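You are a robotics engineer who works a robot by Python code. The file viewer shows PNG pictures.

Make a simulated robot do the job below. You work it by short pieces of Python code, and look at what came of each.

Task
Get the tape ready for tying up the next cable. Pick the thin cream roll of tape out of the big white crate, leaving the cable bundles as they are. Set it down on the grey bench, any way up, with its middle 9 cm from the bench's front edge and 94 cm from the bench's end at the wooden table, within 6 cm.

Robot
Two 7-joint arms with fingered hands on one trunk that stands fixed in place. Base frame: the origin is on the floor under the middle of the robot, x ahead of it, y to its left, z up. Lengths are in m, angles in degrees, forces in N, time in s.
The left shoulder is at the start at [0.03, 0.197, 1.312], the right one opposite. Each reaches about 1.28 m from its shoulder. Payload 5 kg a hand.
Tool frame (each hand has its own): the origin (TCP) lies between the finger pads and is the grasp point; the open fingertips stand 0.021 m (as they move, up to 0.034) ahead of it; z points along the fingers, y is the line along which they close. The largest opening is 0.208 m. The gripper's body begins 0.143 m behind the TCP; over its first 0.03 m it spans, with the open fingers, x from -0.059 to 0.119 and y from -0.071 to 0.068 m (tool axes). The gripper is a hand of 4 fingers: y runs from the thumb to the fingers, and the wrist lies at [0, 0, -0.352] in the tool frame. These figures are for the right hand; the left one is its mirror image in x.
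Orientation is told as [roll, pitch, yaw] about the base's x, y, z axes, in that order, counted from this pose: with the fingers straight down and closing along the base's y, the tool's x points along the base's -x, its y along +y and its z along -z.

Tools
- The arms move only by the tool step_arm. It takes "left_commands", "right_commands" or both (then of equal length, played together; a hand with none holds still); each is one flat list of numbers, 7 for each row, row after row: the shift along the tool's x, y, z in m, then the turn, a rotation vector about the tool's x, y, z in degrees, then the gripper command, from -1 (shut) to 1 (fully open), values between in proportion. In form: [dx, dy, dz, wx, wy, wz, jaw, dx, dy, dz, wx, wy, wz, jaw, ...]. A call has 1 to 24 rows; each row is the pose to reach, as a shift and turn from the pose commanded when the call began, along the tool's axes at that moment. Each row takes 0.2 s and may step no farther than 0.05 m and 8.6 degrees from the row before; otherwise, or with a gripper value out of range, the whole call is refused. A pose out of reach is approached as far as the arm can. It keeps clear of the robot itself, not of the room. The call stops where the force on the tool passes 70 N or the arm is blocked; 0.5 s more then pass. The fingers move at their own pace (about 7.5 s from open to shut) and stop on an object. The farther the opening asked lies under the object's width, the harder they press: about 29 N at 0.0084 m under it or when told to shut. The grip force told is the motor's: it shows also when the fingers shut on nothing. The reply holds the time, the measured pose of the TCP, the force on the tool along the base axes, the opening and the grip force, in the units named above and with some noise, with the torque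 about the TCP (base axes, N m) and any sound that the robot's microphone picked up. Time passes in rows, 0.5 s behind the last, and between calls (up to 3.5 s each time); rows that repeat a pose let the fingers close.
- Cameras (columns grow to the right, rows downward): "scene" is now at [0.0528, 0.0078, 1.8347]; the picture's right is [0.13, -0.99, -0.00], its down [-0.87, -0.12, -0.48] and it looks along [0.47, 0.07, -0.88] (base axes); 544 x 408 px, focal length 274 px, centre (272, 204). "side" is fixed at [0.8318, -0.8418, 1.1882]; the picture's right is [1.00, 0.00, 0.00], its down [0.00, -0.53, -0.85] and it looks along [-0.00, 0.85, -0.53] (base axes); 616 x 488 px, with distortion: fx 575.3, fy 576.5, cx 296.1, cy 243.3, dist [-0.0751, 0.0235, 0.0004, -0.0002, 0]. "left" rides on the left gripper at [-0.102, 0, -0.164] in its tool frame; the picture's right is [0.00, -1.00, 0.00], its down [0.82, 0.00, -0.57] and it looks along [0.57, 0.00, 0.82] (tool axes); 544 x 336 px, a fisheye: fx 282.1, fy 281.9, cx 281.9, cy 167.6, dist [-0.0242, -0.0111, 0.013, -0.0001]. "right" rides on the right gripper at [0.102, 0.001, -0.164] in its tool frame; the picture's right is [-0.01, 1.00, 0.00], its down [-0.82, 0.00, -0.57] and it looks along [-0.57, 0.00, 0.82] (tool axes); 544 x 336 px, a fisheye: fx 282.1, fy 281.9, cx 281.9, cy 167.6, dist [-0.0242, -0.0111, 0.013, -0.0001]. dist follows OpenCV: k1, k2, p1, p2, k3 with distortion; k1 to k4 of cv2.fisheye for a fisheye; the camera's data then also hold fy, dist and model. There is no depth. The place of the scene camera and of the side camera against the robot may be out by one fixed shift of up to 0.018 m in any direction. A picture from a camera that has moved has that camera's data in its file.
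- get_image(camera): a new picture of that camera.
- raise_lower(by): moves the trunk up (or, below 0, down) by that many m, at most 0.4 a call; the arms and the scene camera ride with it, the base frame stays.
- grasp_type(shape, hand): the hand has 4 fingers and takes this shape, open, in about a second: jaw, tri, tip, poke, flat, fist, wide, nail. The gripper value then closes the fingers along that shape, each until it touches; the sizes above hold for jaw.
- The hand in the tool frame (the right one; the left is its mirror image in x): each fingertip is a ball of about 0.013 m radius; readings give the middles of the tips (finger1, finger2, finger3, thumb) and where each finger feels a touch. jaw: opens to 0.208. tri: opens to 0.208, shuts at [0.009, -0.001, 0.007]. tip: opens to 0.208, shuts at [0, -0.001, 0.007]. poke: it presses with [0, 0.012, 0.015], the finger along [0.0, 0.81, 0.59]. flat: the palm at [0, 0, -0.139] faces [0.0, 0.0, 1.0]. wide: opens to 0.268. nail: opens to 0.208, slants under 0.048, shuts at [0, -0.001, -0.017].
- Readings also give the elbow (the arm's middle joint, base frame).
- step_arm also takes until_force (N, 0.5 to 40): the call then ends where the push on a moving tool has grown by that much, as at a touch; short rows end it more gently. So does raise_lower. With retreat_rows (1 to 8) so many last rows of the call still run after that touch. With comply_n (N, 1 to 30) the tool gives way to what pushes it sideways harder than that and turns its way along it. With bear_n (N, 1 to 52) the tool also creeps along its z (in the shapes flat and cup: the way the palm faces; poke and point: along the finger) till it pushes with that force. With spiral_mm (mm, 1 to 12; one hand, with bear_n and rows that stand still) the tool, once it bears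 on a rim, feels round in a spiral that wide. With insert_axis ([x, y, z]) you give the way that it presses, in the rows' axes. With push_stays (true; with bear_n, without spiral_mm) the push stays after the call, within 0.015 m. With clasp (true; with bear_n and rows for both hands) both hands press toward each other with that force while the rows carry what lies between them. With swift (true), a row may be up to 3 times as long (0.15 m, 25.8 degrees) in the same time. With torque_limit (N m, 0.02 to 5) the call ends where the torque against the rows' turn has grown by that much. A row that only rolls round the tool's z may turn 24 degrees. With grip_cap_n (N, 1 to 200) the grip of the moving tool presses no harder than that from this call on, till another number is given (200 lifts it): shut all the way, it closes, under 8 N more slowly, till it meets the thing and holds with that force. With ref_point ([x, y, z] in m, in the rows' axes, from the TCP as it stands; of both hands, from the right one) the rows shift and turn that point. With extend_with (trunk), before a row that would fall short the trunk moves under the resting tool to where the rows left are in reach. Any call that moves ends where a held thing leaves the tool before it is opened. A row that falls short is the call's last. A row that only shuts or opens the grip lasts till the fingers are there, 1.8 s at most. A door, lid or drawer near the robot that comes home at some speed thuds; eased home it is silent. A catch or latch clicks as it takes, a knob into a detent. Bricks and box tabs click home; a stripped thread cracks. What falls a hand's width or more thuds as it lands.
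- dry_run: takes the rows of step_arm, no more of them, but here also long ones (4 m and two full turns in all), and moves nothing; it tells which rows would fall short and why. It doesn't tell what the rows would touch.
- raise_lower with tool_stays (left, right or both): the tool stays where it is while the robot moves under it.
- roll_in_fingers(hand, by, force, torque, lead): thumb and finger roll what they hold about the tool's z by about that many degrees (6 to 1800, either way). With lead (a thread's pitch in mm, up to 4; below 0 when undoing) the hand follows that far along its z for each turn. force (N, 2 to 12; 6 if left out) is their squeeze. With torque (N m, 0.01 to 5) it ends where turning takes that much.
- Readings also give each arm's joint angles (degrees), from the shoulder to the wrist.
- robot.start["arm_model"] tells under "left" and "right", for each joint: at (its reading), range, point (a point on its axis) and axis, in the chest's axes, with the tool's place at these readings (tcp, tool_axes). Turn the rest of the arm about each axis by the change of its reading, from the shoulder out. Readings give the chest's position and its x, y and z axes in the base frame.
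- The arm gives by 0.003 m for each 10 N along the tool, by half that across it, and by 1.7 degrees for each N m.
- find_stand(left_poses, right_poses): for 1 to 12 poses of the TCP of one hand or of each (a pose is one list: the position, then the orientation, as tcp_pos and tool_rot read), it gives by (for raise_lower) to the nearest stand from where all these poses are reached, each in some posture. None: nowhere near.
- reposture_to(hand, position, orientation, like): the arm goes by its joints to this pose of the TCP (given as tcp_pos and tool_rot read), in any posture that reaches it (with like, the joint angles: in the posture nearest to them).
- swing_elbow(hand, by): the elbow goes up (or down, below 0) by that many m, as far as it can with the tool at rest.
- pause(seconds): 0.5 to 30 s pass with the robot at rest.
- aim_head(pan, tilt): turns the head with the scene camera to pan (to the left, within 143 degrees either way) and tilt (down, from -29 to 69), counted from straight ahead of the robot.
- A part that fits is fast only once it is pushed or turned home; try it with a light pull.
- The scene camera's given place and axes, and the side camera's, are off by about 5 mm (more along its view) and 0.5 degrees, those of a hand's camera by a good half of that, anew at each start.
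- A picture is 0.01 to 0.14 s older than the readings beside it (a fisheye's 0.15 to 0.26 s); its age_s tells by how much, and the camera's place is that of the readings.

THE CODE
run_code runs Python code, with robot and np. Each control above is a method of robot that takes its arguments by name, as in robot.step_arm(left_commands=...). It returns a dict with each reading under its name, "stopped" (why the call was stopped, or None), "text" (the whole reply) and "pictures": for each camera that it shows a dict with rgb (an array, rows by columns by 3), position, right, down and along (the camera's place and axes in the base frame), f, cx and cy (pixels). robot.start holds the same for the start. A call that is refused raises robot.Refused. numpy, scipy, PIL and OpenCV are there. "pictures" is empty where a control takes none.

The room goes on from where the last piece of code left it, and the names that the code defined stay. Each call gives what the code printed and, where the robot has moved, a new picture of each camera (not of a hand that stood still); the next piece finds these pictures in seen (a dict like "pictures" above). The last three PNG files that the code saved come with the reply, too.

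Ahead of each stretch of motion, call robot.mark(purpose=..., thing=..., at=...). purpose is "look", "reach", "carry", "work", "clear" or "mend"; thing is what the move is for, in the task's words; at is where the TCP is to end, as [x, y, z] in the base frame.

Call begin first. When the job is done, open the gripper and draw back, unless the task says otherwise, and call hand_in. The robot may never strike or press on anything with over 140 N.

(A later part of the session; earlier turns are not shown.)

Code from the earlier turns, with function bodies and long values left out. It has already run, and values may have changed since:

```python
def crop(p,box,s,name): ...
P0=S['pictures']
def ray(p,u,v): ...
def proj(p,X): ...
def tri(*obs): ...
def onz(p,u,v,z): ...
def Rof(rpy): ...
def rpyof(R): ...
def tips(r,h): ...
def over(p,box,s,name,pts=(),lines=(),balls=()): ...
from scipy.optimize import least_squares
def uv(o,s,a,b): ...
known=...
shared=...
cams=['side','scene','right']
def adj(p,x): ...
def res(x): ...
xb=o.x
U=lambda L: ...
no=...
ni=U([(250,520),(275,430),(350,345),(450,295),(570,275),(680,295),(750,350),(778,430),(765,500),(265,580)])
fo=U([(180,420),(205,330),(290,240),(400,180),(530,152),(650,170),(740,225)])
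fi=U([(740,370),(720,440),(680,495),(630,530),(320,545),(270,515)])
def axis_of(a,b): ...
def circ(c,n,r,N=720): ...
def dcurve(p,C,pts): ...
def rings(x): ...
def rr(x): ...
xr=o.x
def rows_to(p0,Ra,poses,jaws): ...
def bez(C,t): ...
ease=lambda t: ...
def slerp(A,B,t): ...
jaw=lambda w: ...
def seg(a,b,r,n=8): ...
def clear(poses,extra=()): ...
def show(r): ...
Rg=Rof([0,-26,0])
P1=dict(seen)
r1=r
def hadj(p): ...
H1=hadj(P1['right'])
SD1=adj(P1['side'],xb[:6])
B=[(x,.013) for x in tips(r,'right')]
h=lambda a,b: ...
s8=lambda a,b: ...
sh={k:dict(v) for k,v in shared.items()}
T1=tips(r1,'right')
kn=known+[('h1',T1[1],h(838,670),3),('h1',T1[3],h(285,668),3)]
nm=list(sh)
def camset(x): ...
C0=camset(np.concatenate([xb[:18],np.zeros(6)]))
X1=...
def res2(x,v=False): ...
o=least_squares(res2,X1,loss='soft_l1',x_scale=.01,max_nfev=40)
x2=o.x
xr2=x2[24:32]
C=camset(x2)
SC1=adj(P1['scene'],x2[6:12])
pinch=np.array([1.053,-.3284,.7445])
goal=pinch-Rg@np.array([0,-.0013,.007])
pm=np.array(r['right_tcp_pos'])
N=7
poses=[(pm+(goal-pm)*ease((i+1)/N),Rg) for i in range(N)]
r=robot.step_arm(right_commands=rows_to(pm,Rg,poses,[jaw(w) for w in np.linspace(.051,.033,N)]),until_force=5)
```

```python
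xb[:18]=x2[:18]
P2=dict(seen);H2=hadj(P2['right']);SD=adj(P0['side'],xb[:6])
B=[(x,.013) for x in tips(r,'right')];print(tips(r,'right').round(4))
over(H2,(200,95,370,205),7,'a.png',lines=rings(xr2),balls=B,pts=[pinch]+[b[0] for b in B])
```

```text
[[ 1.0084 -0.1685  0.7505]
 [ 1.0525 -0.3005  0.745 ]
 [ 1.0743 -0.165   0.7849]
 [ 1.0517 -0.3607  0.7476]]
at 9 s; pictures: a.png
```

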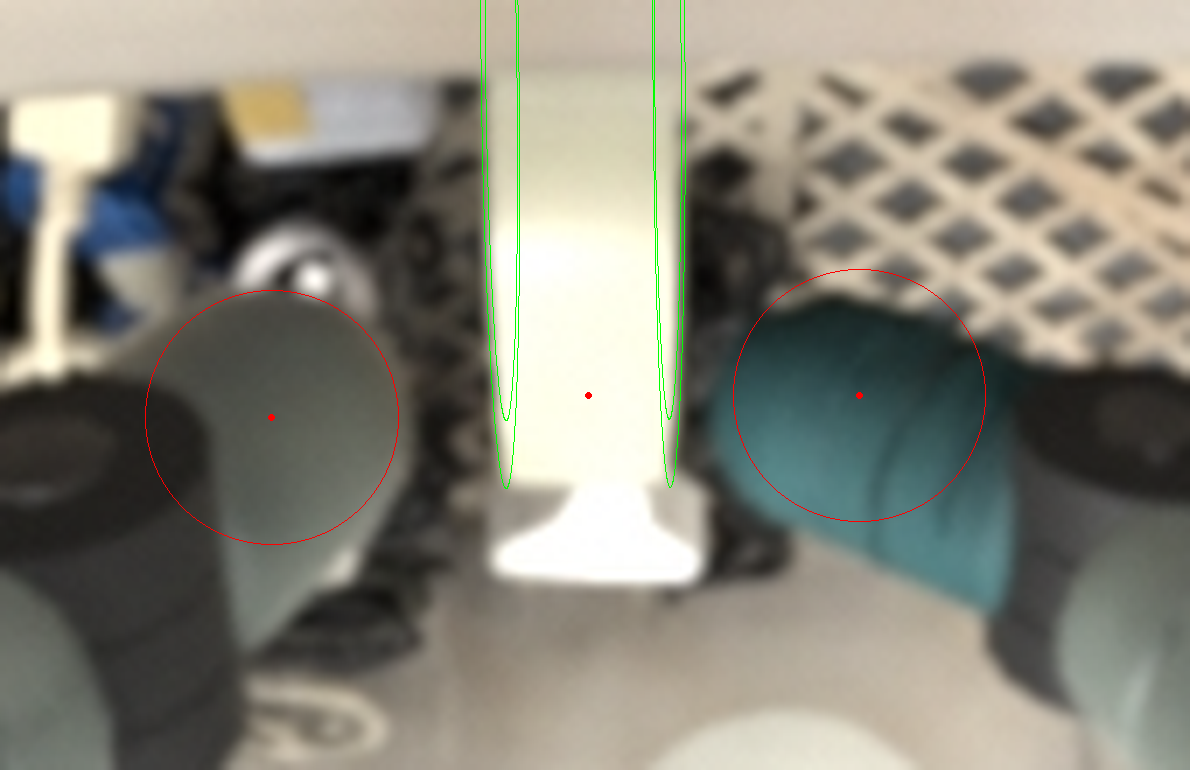

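```python
pm=np.array(r['right_tcp_pos']);goal=pm+[0,.0023,-.0027]
robot.mark(purpose='reach',thing='thin cream roll of tape',at=[float(a) for a in goal])
r=robot.step_arm(right_commands=rows_to(pm,Rg,[(goal,Rg)]*2,[jaw(.030),-1]),grip_cap_n=9);show(r)
```

```text
time_s: 11.2
right_tcp_pos: [1.0492, -0.3251, 0.7484]
right_tool_rot: [0.0, -26.0, 0.1]
right_wrist_force: [-0.9, 0.3, -0.4]
right_wrist_torque: [0.01, -0.01, 0.02]
right_width: 0.0146
right_gripper_force: 9.3
right_shape: tip
right_fingertips: [[0.0366, 0.146, -0.0053], [-0.0001, 0.0172, 0.0069], [-0.0367, 0.1392, 0.0004], [-0.0001, -0.0226, 0.0052]]
right_touch: [-, [0.0002, 0.0073, 0.0078], -, [0.0, -0.0104, 0.0063]]
right_joint angles: [14.3, 84.4, 3.6, 36.1, -28.1, 31.3, -89.2]
right_elbow: [0.498, -0.3087, 1.2744]
right joints allow a turn about the tool's z of: [290.0, -90.0]
trunk travel left (down, up): [-0.165, 0.325]
chest position: [0.0081, -0.0008, 1.3111]
at 11 s; pictures: scene, right, side
```

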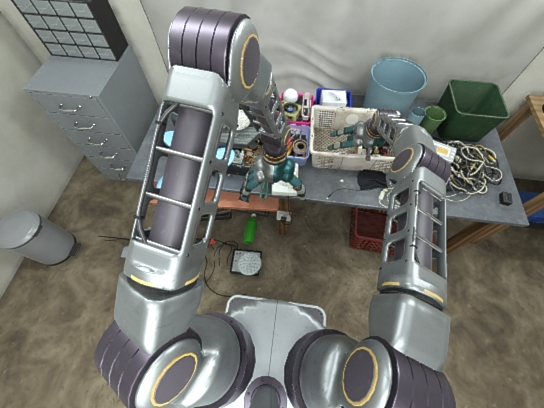

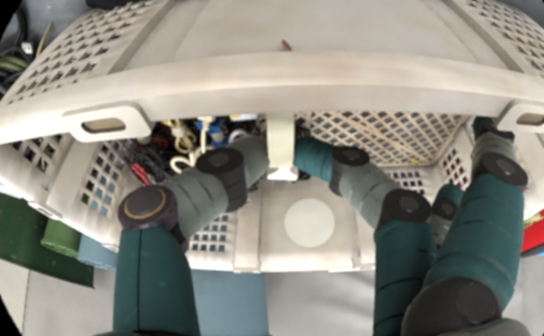

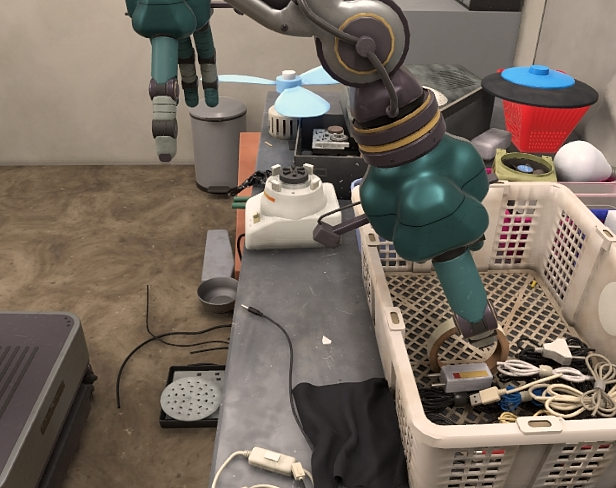

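```python
pm=np.array(r['right_tcp_pos']);off=xr2[:3]-pm;off[1]=-.0015;print('roll from TCP',off)
target=np.array([.751+.09,-1.1443+.94,.651+.0473]);place=target-off;hover=place+[0,0,.018]
ringT=[(Rg.T@(q-pm),.01) for q in circ(pm+off,np.array([0,1.,0]),.040,40)]
CP=[pm,pm+[0,.003,.17],[1.03,-.315,.985],[.85,-.215,.985],hover+[-.004,0,.15],hover]
tt=np.linspace(0,1,400);Q=np.array([bez(CP,t) for t in tt]);s=np.r_[0,np.cumsum(np.linalg.norm(np.diff(Q,axis=0),axis=1))]
N=24;poses=[(bez(CP,np.interp(ease((i+1)/N)*s[-1],s,tt)),Rg) for i in range(N)]
cl=clear(poses,ringT);print(s[-1],cl);print(np.array([p for p,_ in poses]).round(3))
print('blender top',tri((SD,293,175),(adj(P0['scene'],xb[6:12]),284,172)))
rows=rows_to(pm,Rg,poses,[-1]*N);d=robot.dry_run(right_commands=rows);print(d['text'])
if min(cl[5:])>.025 and min(cl)>.01 and 'every row' in d['text']:
    robot.mark(purpose='carry',thing='thin cream roll of tape',at=[float(a) for a in place])
    r=robot.step_arm(right_commands=rows);show(r)
```

```text
roll from TCP [ 0.00295796 -0.0015     -0.04693119]
0.5208835137232404 [0.015, 0.018, 0.025, 0.034, 0.042, 0.049, 0.044, 0.043, 0.045, 0.049, 0.052, 0.054, 0.052, 0.047, 0.041, 0.035, 0.032, 0.033, 0.039, 0.047, 0.054, 0.051, 0.051, 0.051]
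[[ 1.049 -0.325  0.751]
 [ 1.049 -0.325  0.759]
 [ 1.049 -0.325  0.771]
 [ 1.049 -0.324  0.787]
 [ 1.048 -0.323  0.807]
 [ 1.045 -0.322  0.83 ]
 [ 1.041 -0.319  0.855]
 [ 1.033 -0.315  0.881]
 [ 1.02  -0.308  0.907]
 [ 1.    -0.297  0.928]
 [ 0.975 -0.283  0.943]
 [ 0.947 -0.268  0.949]
 [ 0.919 -0.252  0.947]
 [ 0.893 -0.237  0.936]
 [ 0.871 -0.224  0.918]
 [ 0.855 -0.215  0.895]
 [ 0.846 -0.209  0.869]
 [ 0.841 -0.206  0.844]
 [ 0.839 -0.204  0.822]
 [ 0.838 -0.203  0.802]
 [ 0.838 -0.203  0.786]
 [ 0.838 -0.203  0.773]
 [ 0.838 -0.203  0.766]
 [ 0.838 -0.203  0.763]]
blender top (array([0.832 , 0.0387, 0.7503]), [0.0068, 0.0068])
every row is in reach
right fingertips at the last pose, as now bent (base frame): [[0.802, -0.057, 0.752], [0.841, -0.185, 0.756], [0.871, -0.064, 0.779], [0.84, -0.226, 0.759]]
time_s: 17.2
right_tcp_pos: [0.8383, -0.2046, 0.7629]
right_tool_rot: [0.0, -25.8, 0.0]
right_wrist_force: [0.0, 0.8, -0.8]
right_wrist_torque: [0.0, 0.04, -0.02]
right_width: 0.0144
right_gripper_force: 8.8
right_shape: tip
right_fingertips: [[0.0364, 0.1245, 0.006], [-0.0001, 0.0182, 0.0075], [-0.0369, 0.1357, 0.0017], [-0.0001, -0.0226, 0.0052]]
right_touch: [-, [-0.0002, 0.0067, 0.0082], -, [0.0005, -0.0104, 0.0064]]
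right_joint angles: [-11.3, 66.8, -25.5, 94.4, -28.9, -5.5, -59.3]
right_elbow: [0.4784, -0.1812, 1.4811]
right joints allow a turn about the tool's z of: [360.0, -200.0]
trunk travel left (down, up): [-0.165, 0.325]
chest position: [0.0058, -0.0011, 1.3106]
at 17 s; pictures: scene, right, side
```

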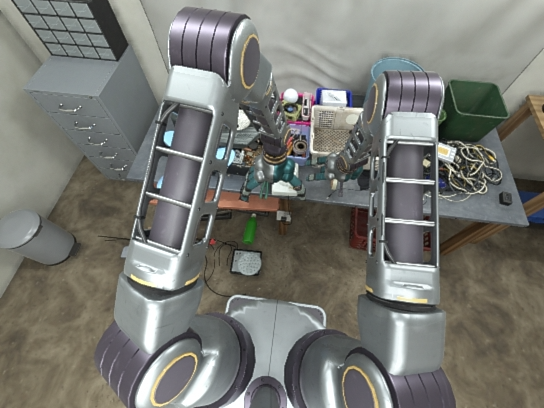

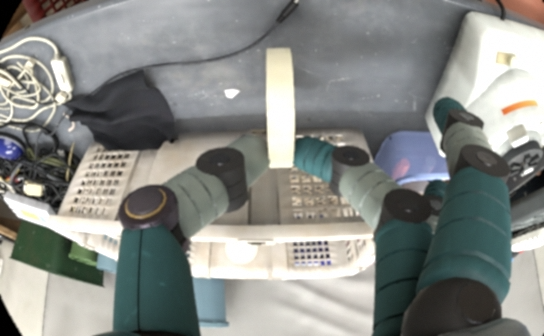

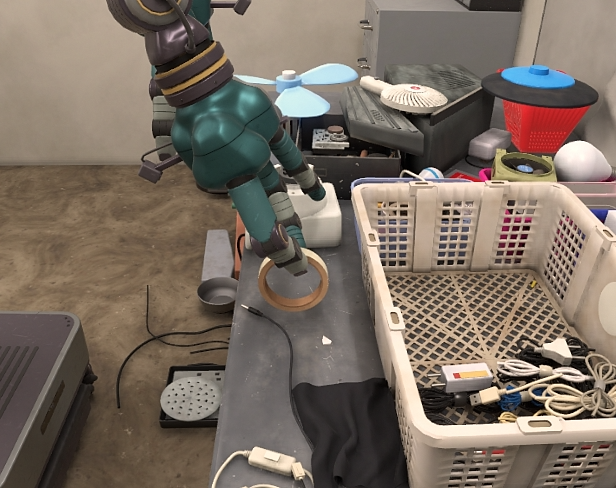

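```python
P3=dict(seen);H3=hadj(P3['right']);SD3=adj(P3['side'],xb[:6])
pm=np.array(r['right_tcp_pos']);x3=xr2.copy();x3[:3]=pm+off;x3[3:5]=0
foot=np.array([x3[0],x3[1],.651])
over(H3,(190,0,380,190),6,'a.png',lines=rings(x3),pts=[foot,x2[32:35]])
over(SD3,(230,220,350,360),8,'b.png',lines=rings(x3),pts=[foot,x2[32:35]])
print(x3)
```

```text
[ 0.84125796 -0.2061      0.71596881  0.          0.          0.04727453
  0.03956789  0.01853463]
at 17 s; pictures: a.png, b.png
```

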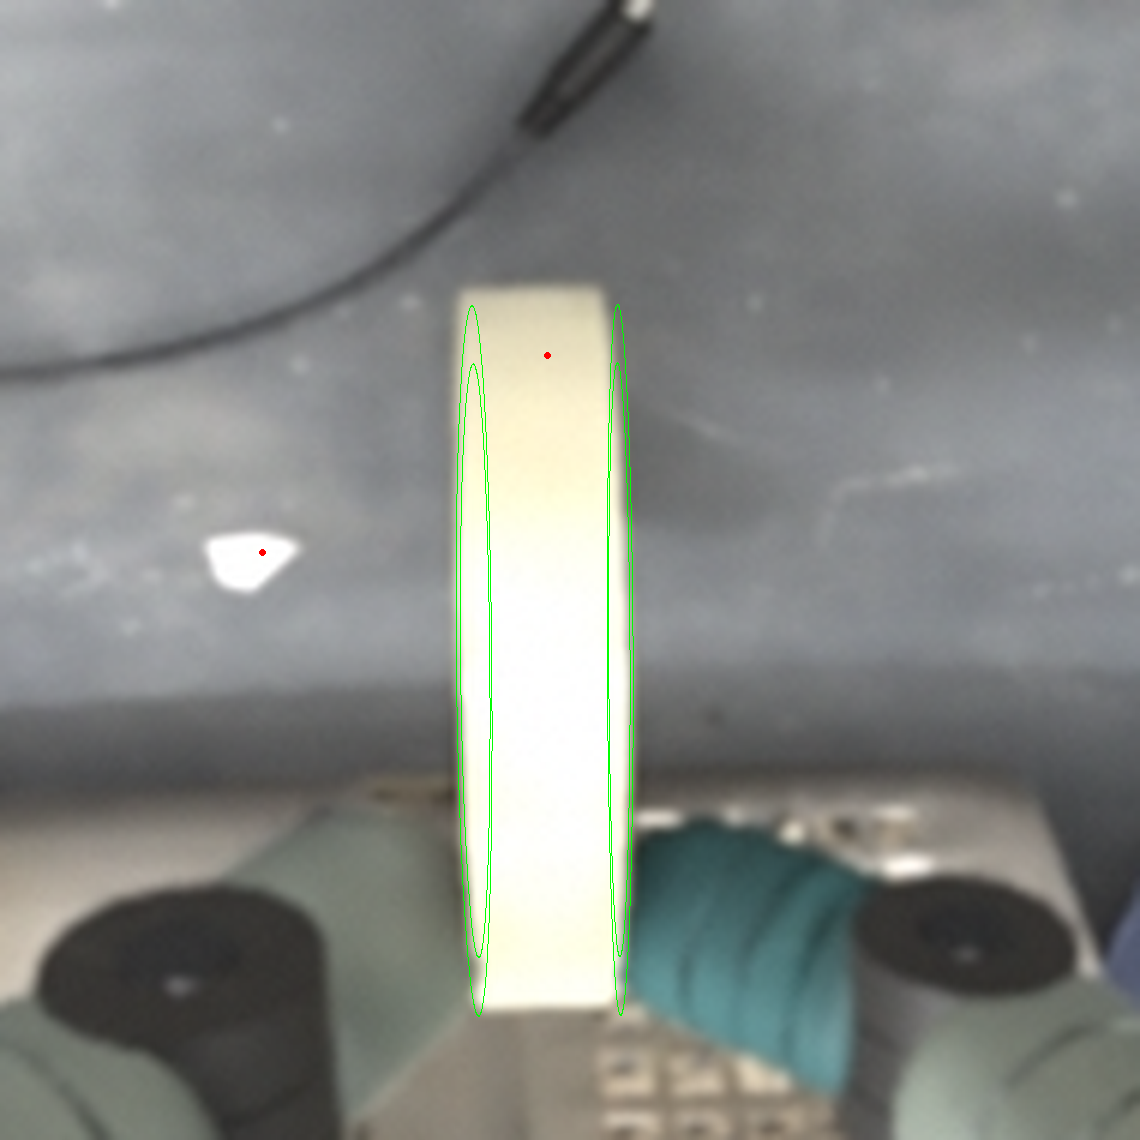

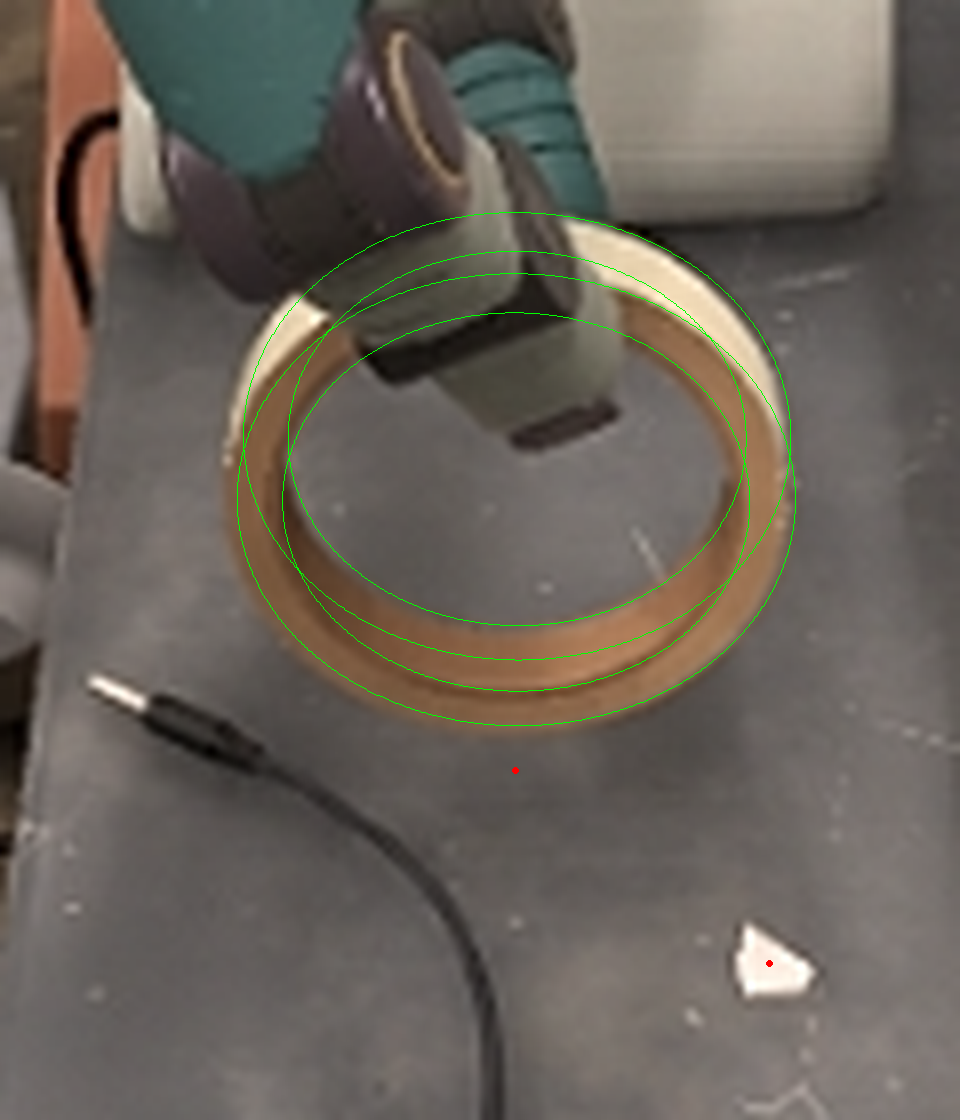

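```python
dz=[.004,.008,.011,.013,.0145,.0155,.0165,.0175,.0185,.0195,.0205,.0215,.0225]
robot.mark(purpose='carry',thing='thin cream roll of tape',at=[float(a) for a in pm-[0,0,.018]])
r=robot.step_arm(right_commands=rows_to(pm,Rg,[(pm-[0,0,d],Rg) for d in dz],[-1]*len(dz)),until_force=2);show(r)
```

```text
time_s: 18.8
right_tcp_pos: [0.8382, -0.2023, 0.7552]
right_tool_rot: [0.1, -26.4, 0.0]
right_wrist_force: [0.1, 0.4, 4.1]
right_wrist_torque: [0.02, -0.01, 0.01]
right_width: 0.0136
right_gripper_force: 8.8
right_shape: tip
right_fingertips: [[0.0364, 0.1245, 0.006], [-0.0004, 0.0162, 0.0076], [-0.0369, 0.1357, 0.0017], [0.0002, -0.0221, 0.0041]]
right_touch: [-, [0.0019, 0.0072, 0.0103], -, [0.0019, -0.0098, 0.0095]]
right_joint angles: [-11.4, 68.0, -26.1, 94.1, -28.4, -6.9, -59.1]
right_elbow: [0.482, -0.1779, 1.4735]
right joints allow a turn about the tool's z of: [360.0, -200.0]
trunk travel left (down, up): [-0.165, 0.325]
chest position: [0.0055, -0.0008, 1.3103]
stopped in row 6 (right hand): the force on the tool changed by as much as was asked; the commanded pose now lies on the row's line, as far along as the tool got
at 19 s; pictures: scene, right, side
```

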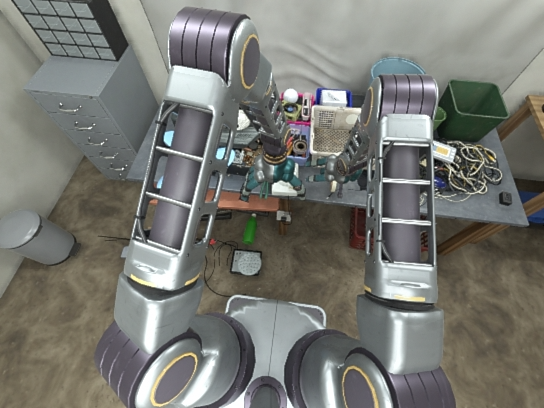

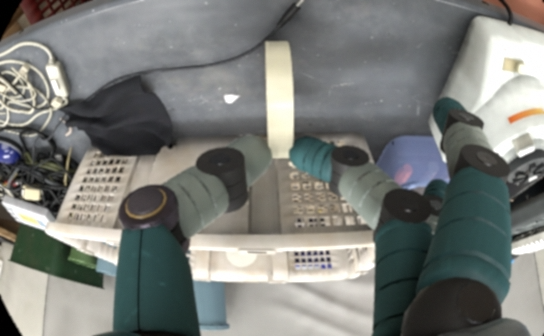

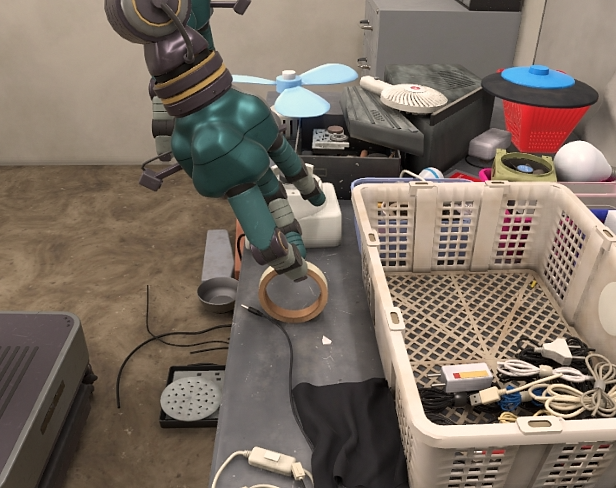

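```python
P4=dict(seen);H4=hadj(P4['right']);SD4=adj(P4['side'],xb[:6])
pm=np.array(r['right_tcp_pos']);x4=x3.copy();x4[:3]=[.840,-.205,.651+.0473]
foot=np.array([x4[0],x4[1],.651])
over(H4,(190,0,380,190),6,'a.png',lines=rings(x4),pts=[foot,x2[32:35]])
over(SD4,(230,220,350,360),8,'b.png',lines=rings(x4),pts=[foot,x2[32:35]])
over(SD4,(230,140,370,280),7,'c.png',balls=[(x,.013) for x in tips(r,'right')]);print(tips(r,'right'))
```

```text
[[ 0.80816728 -0.07778972  0.73383565]
 [ 0.84192494 -0.18608676  0.74859578]
 [ 0.87190233 -0.06659724  0.77029647]
 [ 0.83986101 -0.22439281  0.75140411]]
at 19 s; pictures: a.png, b.png, c.png
```

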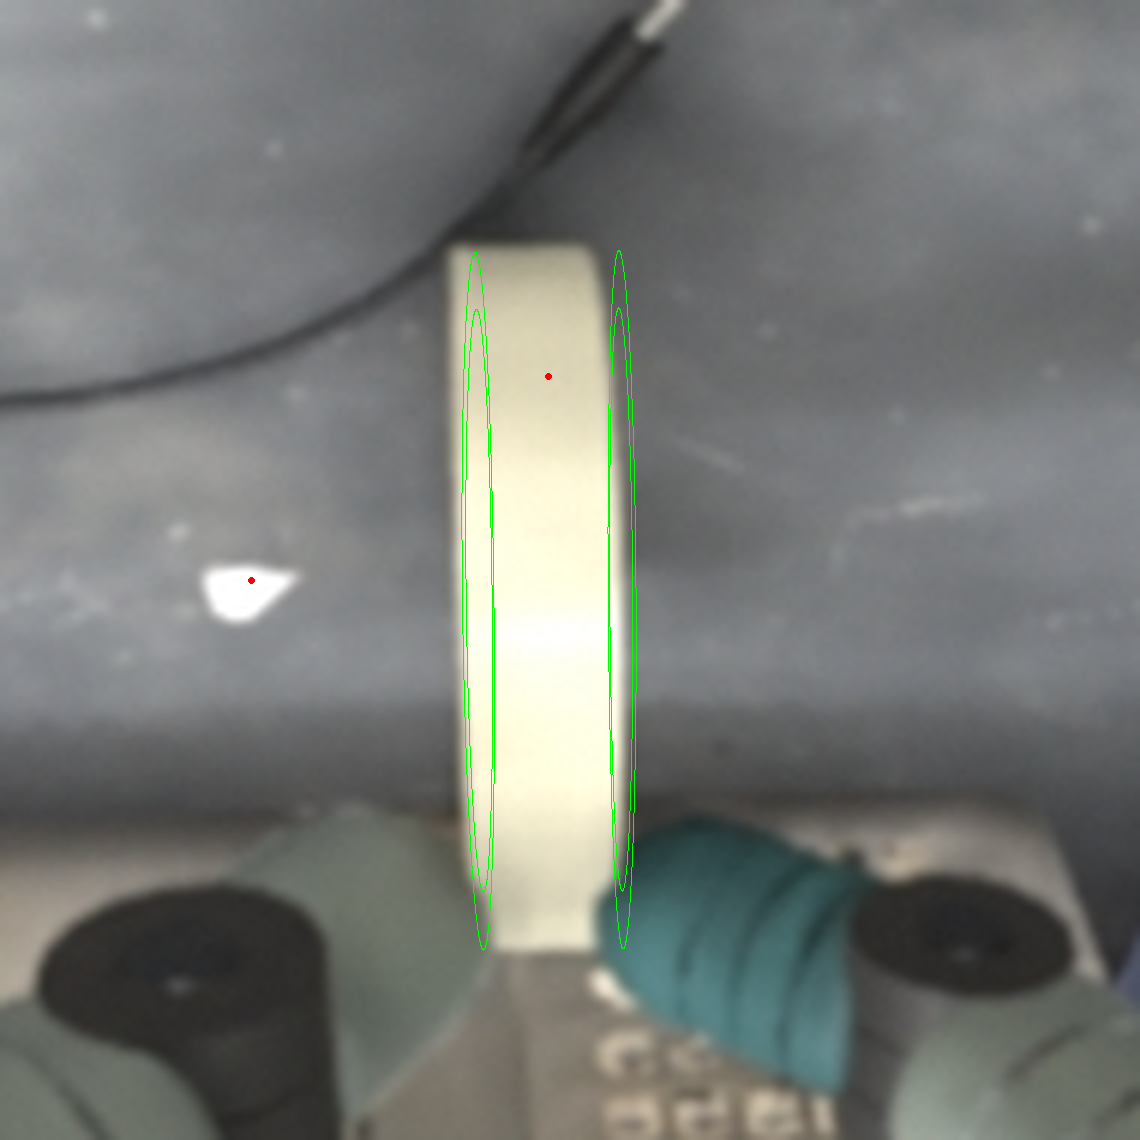

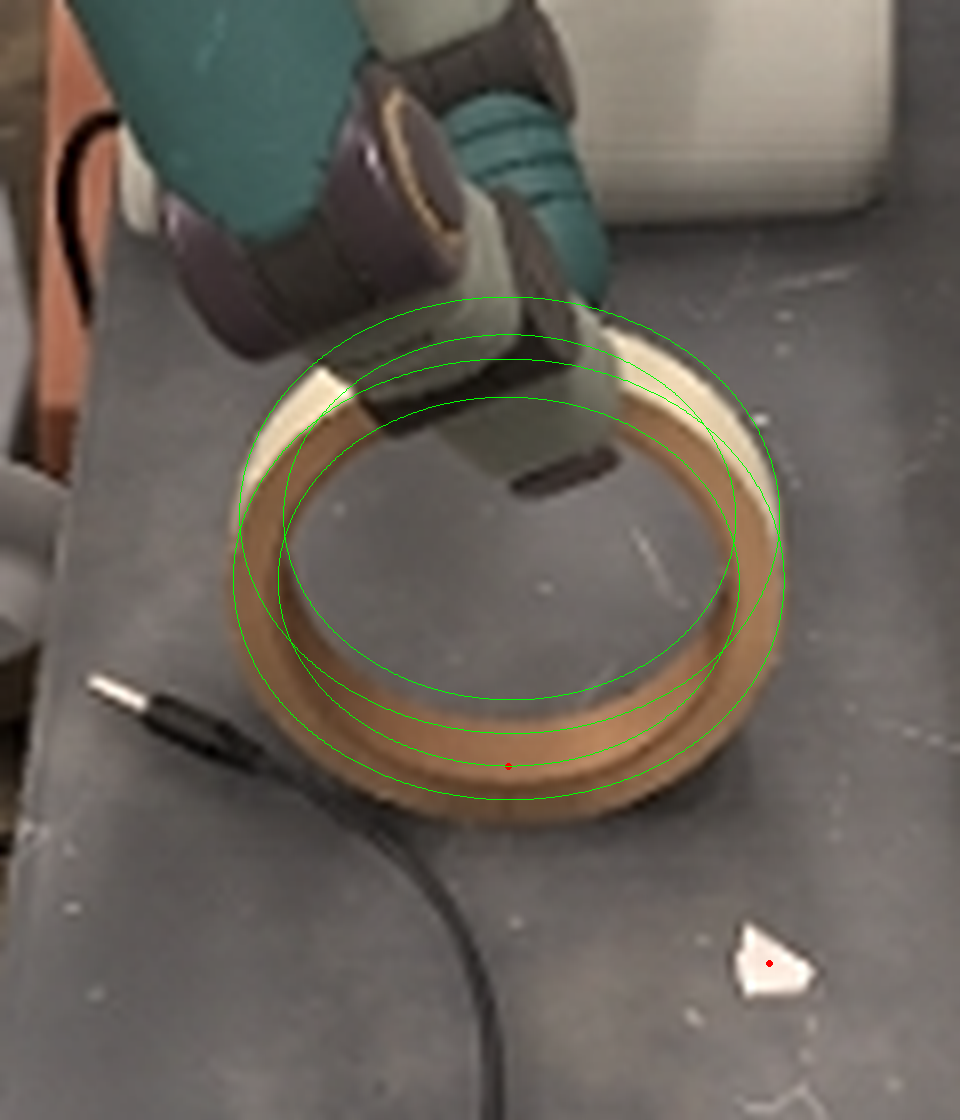

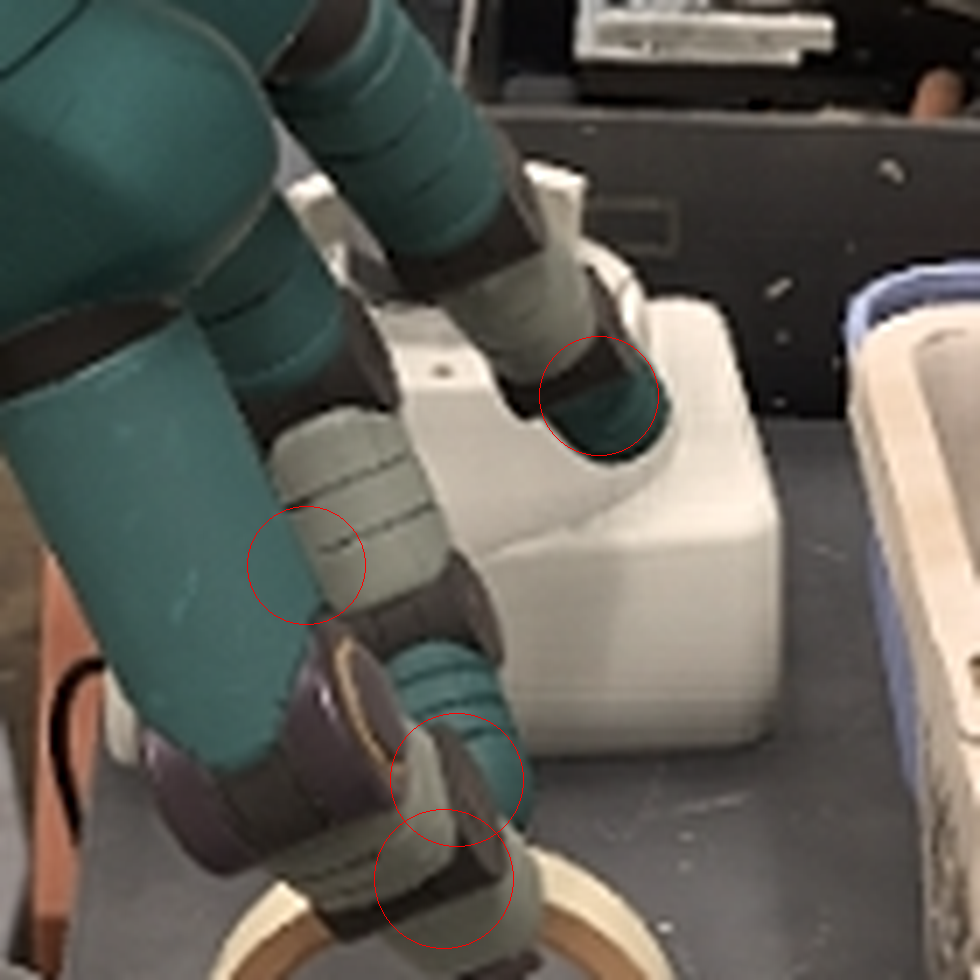

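```python
robot.mark(purpose='clear',thing='thin cream roll of tape',at=[float(a) for a in pm])
r=robot.step_arm(right_commands=[0,0,0,0,0,0,jaw(.05)]);show(r)
```

```text
time_s: 20.6
right_tcp_pos: [0.8383, -0.2024, 0.7548]
right_tool_rot: [0.1, -26.1, 0.0]
right_wrist_force: [0.0, 0.0, 0.0]
right_mean force: [-0.08, 0.31, 3.82]
right_wrist_torque: [0.01, 0.0, -0.01]
right_width: 0.0502
right_gripper_force: 0.0
right_shape: tip
right_fingertips: [[0.0371, 0.1635, -0.0183], [0.0002, 0.0388, 0.009], [-0.0379, 0.1619, -0.0183], [-0.0003, -0.04, 0.0061]]
right_joint angles: [-11.3, 67.9, -26.0, 94.0, -28.5, -6.7, -59.1]
right_elbow: [0.4833, -0.1803, 1.4689]
right joints allow a turn about the tool's z of: [360.0, -200.0]
trunk travel left (down, up): [-0.165, 0.325]
chest position: [0.006, -0.0009, 1.3102]
at 21 s; pictures: scene, right, side
```

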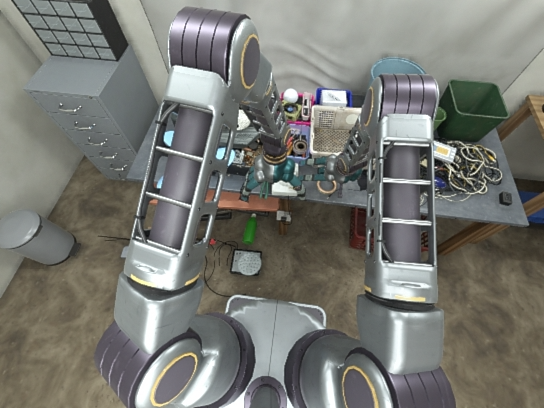

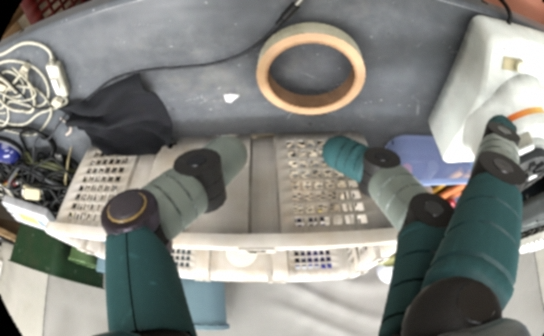

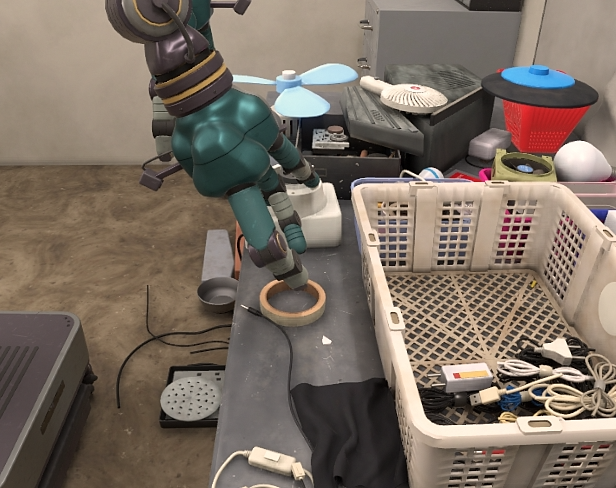

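```python
P5=dict(seen);H5=hadj(P5['right']);SD5=adj(P5['side'],xb[:6]);SC5=adj(P5['scene'],xb[6:12])
zt=.650+.0185
a=(onz(H5,256.5,72,zt)+onz(H5,366,72,zt))/2;b=(onz(H5,311,32.5,zt)+onz(H5,311,114.5,zt))/2
c=np.array([b[0],a[1],zt]);print('hand',c,'side',onz(SD5,292.8,296,zt),'scene',onz(SC5,327,185,zt))
print('from front edge',c[0]-.751,'from end',c[1]+1.1443,'miss',np.linalg.norm(c[:2]-target[:2]))
Z=np.array([0,0,1.]);L=[circ(c,Z,.0473),circ(c,Z,.0396),circ(c-Z*.0185,Z,.0473)]
g=np.array([*target[:2],.651])
over(H5,(200,0,400,150),6,'a.png',lines=L,pts=[g]);over(SD5,(230,240,350,360),8,'b.png',lines=L,pts=[g]);over(SC5,(295,160,365,210),14,'c.png',lines=L,pts=[g])
```

```text
hand [ 0.8457  -0.17825  0.6685 ] side [ 0.8393 -0.1826  0.6685] scene [ 0.8326 -0.1829  0.6685]
from front edge 0.0947 from end 0.9660500000000001 miss 0.026470596895423554
at 21 s; pictures: a.png, b.png, c.png
```

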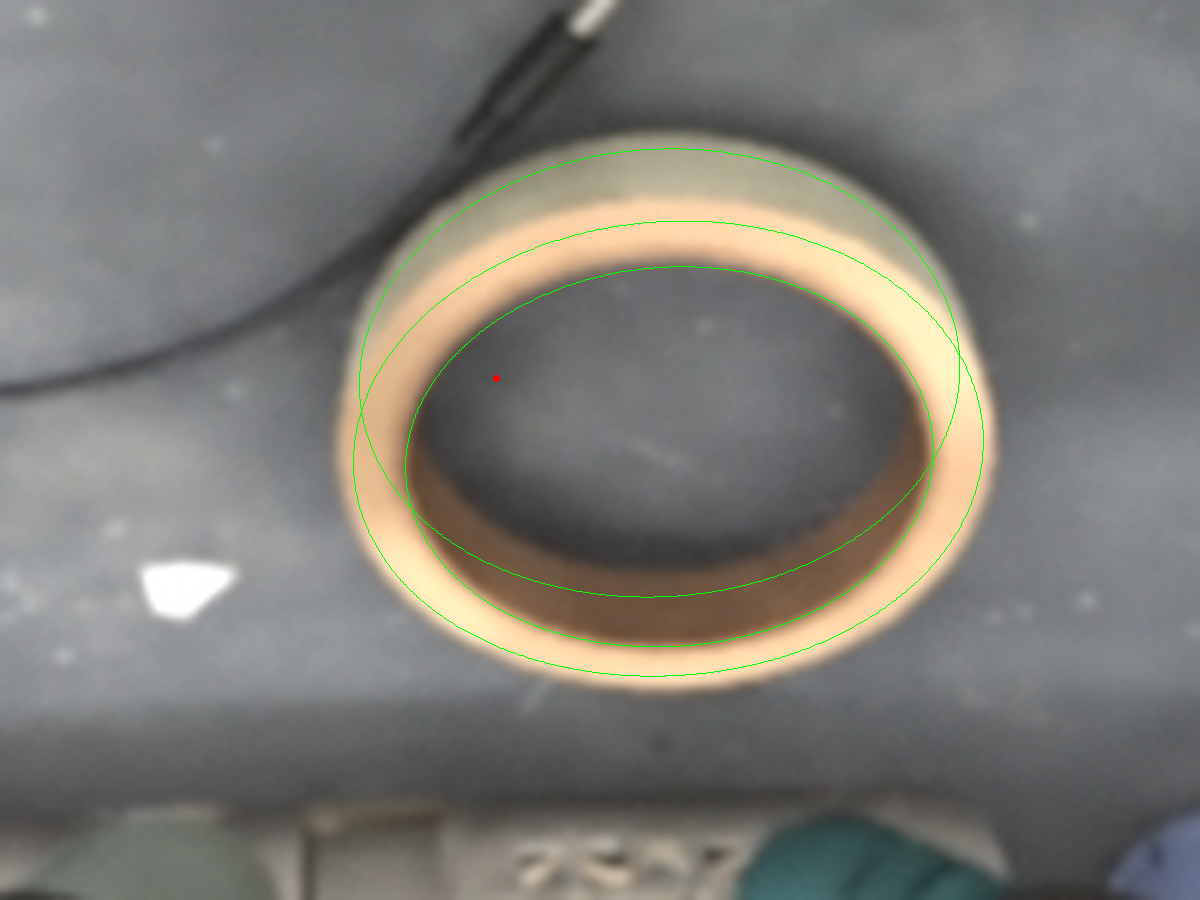

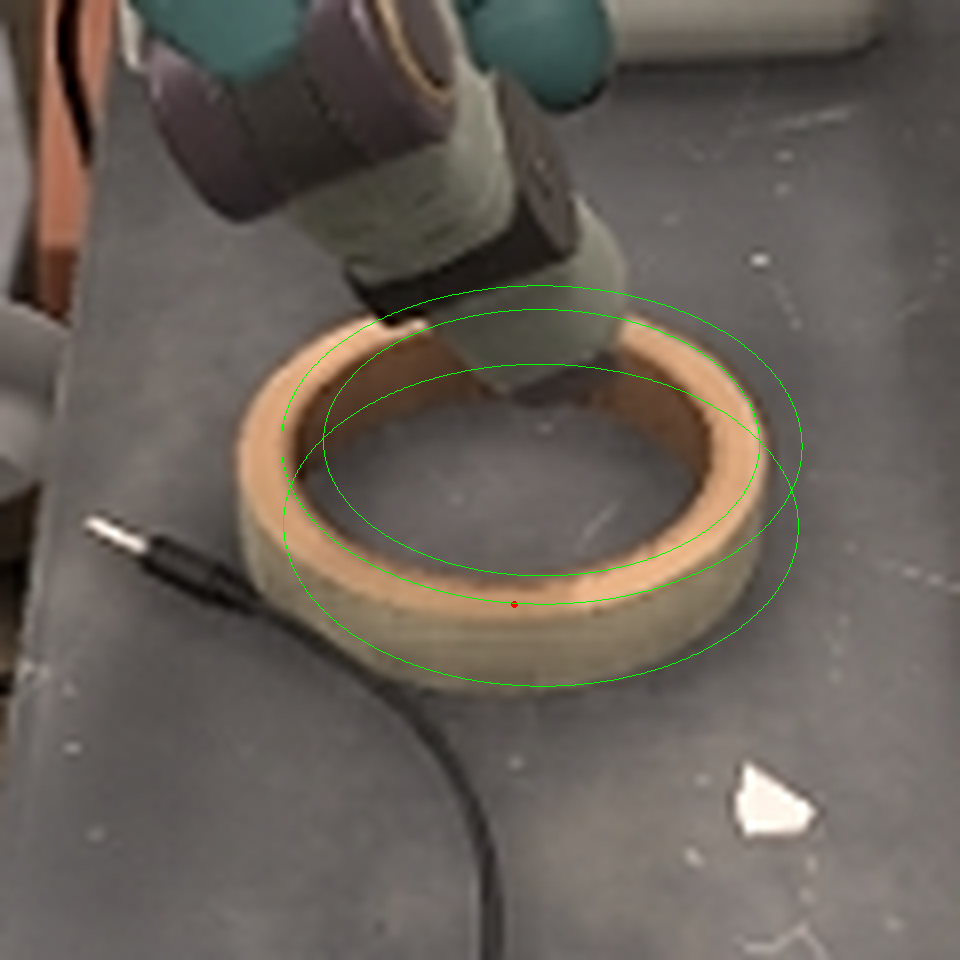

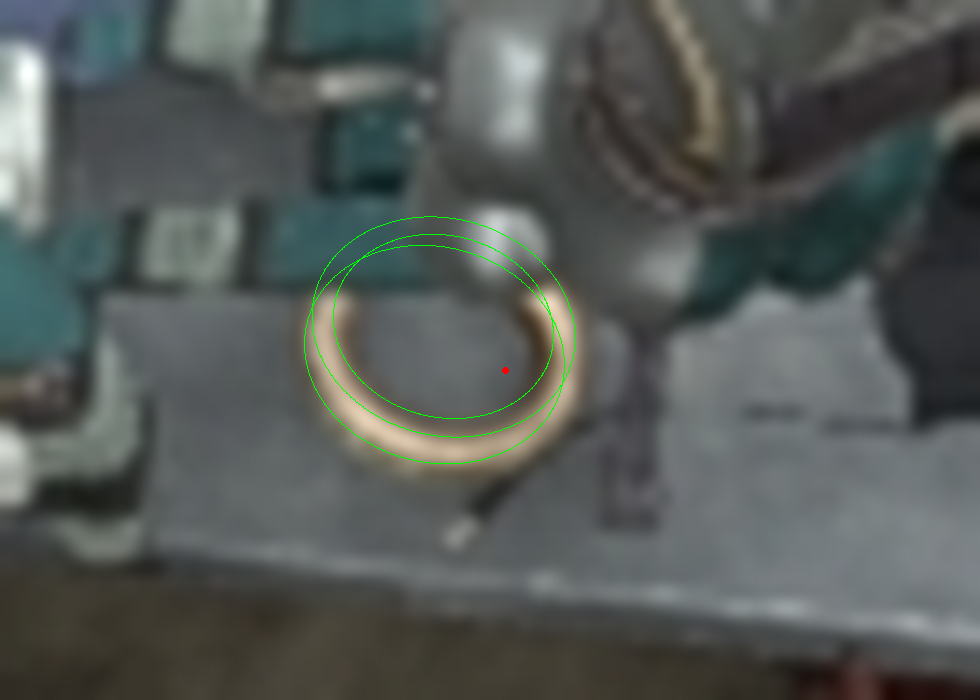

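```python
pm=np.array(r['right_tcp_pos']);end=[.72,-.35,.91];N=14
poses=[(bez([pm,[.825,-.22,.84],[.79,-.32,.90],end],ease((i+1)/N)),Rg) for i in range(N)]
print(clear(poses));rows=rows_to(pm,Rg,poses,[1]*N)
robot.mark(purpose='clear',thing='thin cream roll of tape',at=end)
r=robot.step_arm(right_commands=rows);show(r)
```

```text
[0.051, 0.051, 0.054, 0.063, 0.078, 0.098, 0.117, 0.136, 0.156, 0.174, 0.19, 0.202, 0.211, 0.214]
time_s: 24.0
right_tcp_pos: [0.7188, -0.3508, 0.9063]
right_tool_rot: [0.2, -26.2, 0.0]
right_wrist_force: [0.3, -0.3, -0.1]
right_wrist_torque: [-0.01, -0.02, 0.03]
right_width: 0.2076
right_gripper_force: 0.1
right_shape: tip
right_fingertips: [[0.0371, 0.1635, -0.0183], [0.0005, 0.1166, 0.0075], [-0.0379, 0.1619, -0.0183], [0.0002, -0.119, 0.0062]]
right_joint angles: [-2.5, 40.7, -25.4, 116.7, -40.0, -7.4, -66.5]
right_elbow: [0.3699, -0.3136, 1.6283]
right joints allow a turn about the tool's z of: [360.0, -180.0]
trunk travel left (down, up): [-0.165, 0.325]
chest position: [0.0067, 0.0003, 1.3104]
at 24 s; pictures: scene, right, side
```

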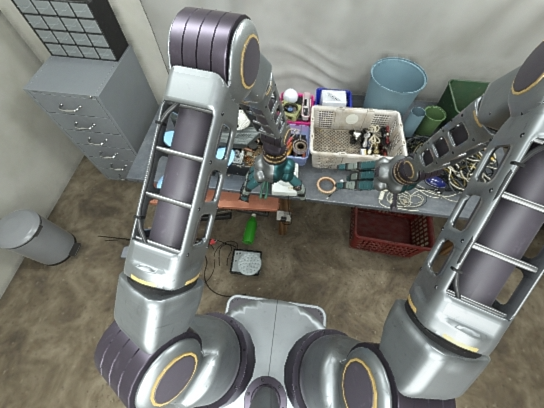

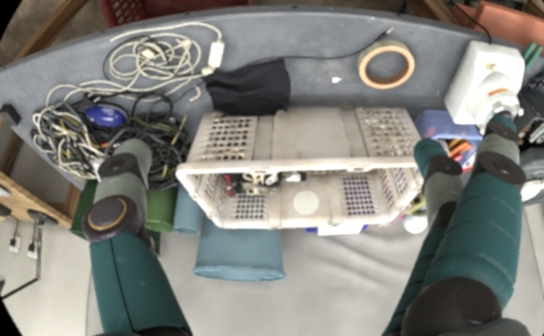

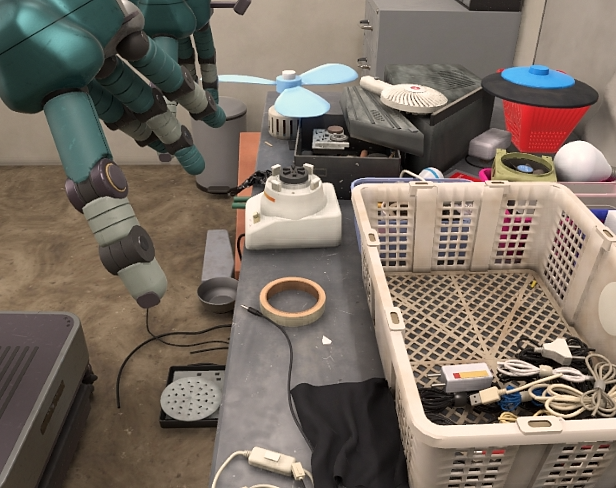

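```python
A=P0['side']['rgb'].astype(float);Bq=seen['side']['rgb'].astype(float)
D=np.clip(np.abs(A-Bq*np.median(A/(Bq+1e-6)))*3,0,255).astype(np.uint8)
crop(D,(200,130,616,488),2.5,'a.png')
for n,c in(('side',onz(adj(seen['side'],xb[:6]),292.8,296.5,zt)),('scene',onz(adj(seen['scene'],xb[6:12]),326.5,184.5,zt))):
    print(n,'front',round(c[0]-.751,3),'end',round(c[1]+1.1443,3))
```

```text
side front 0.088 end 0.961
scene front 0.084 end 0.964
at 24 s; pictures: a.png
```

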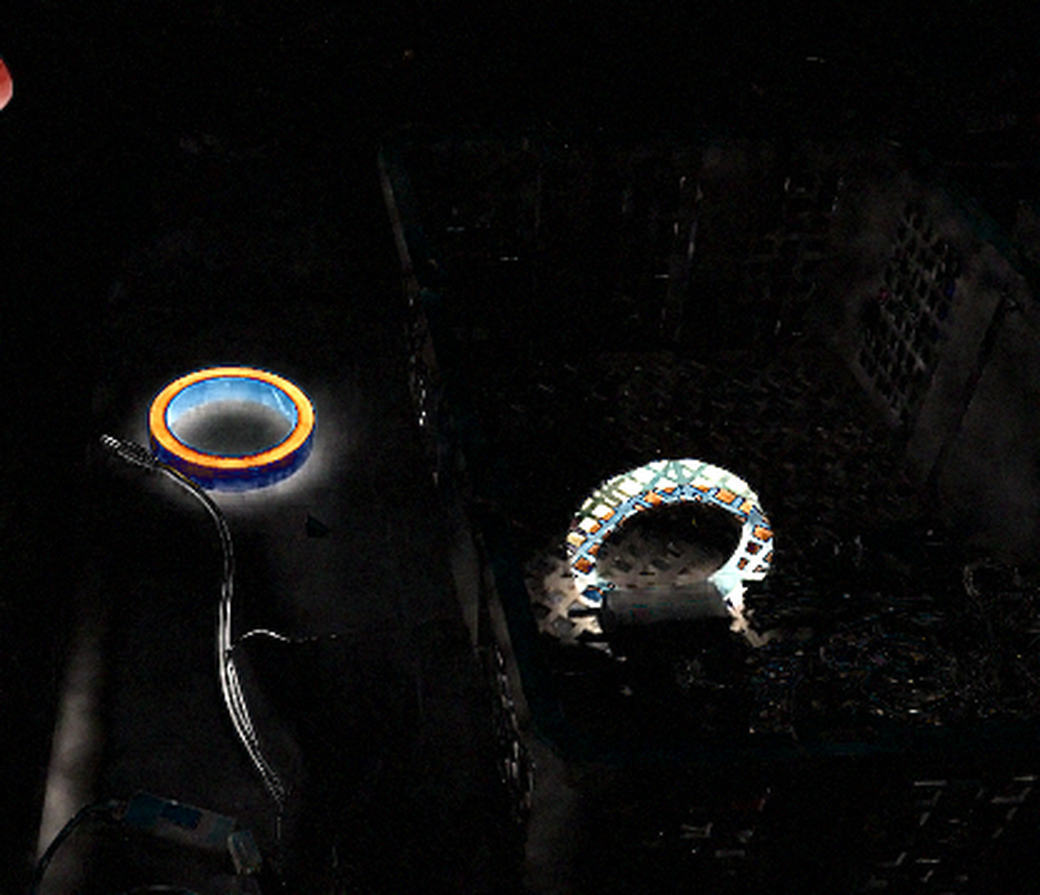

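Request:
hand_in()

```text
Handed in.
```

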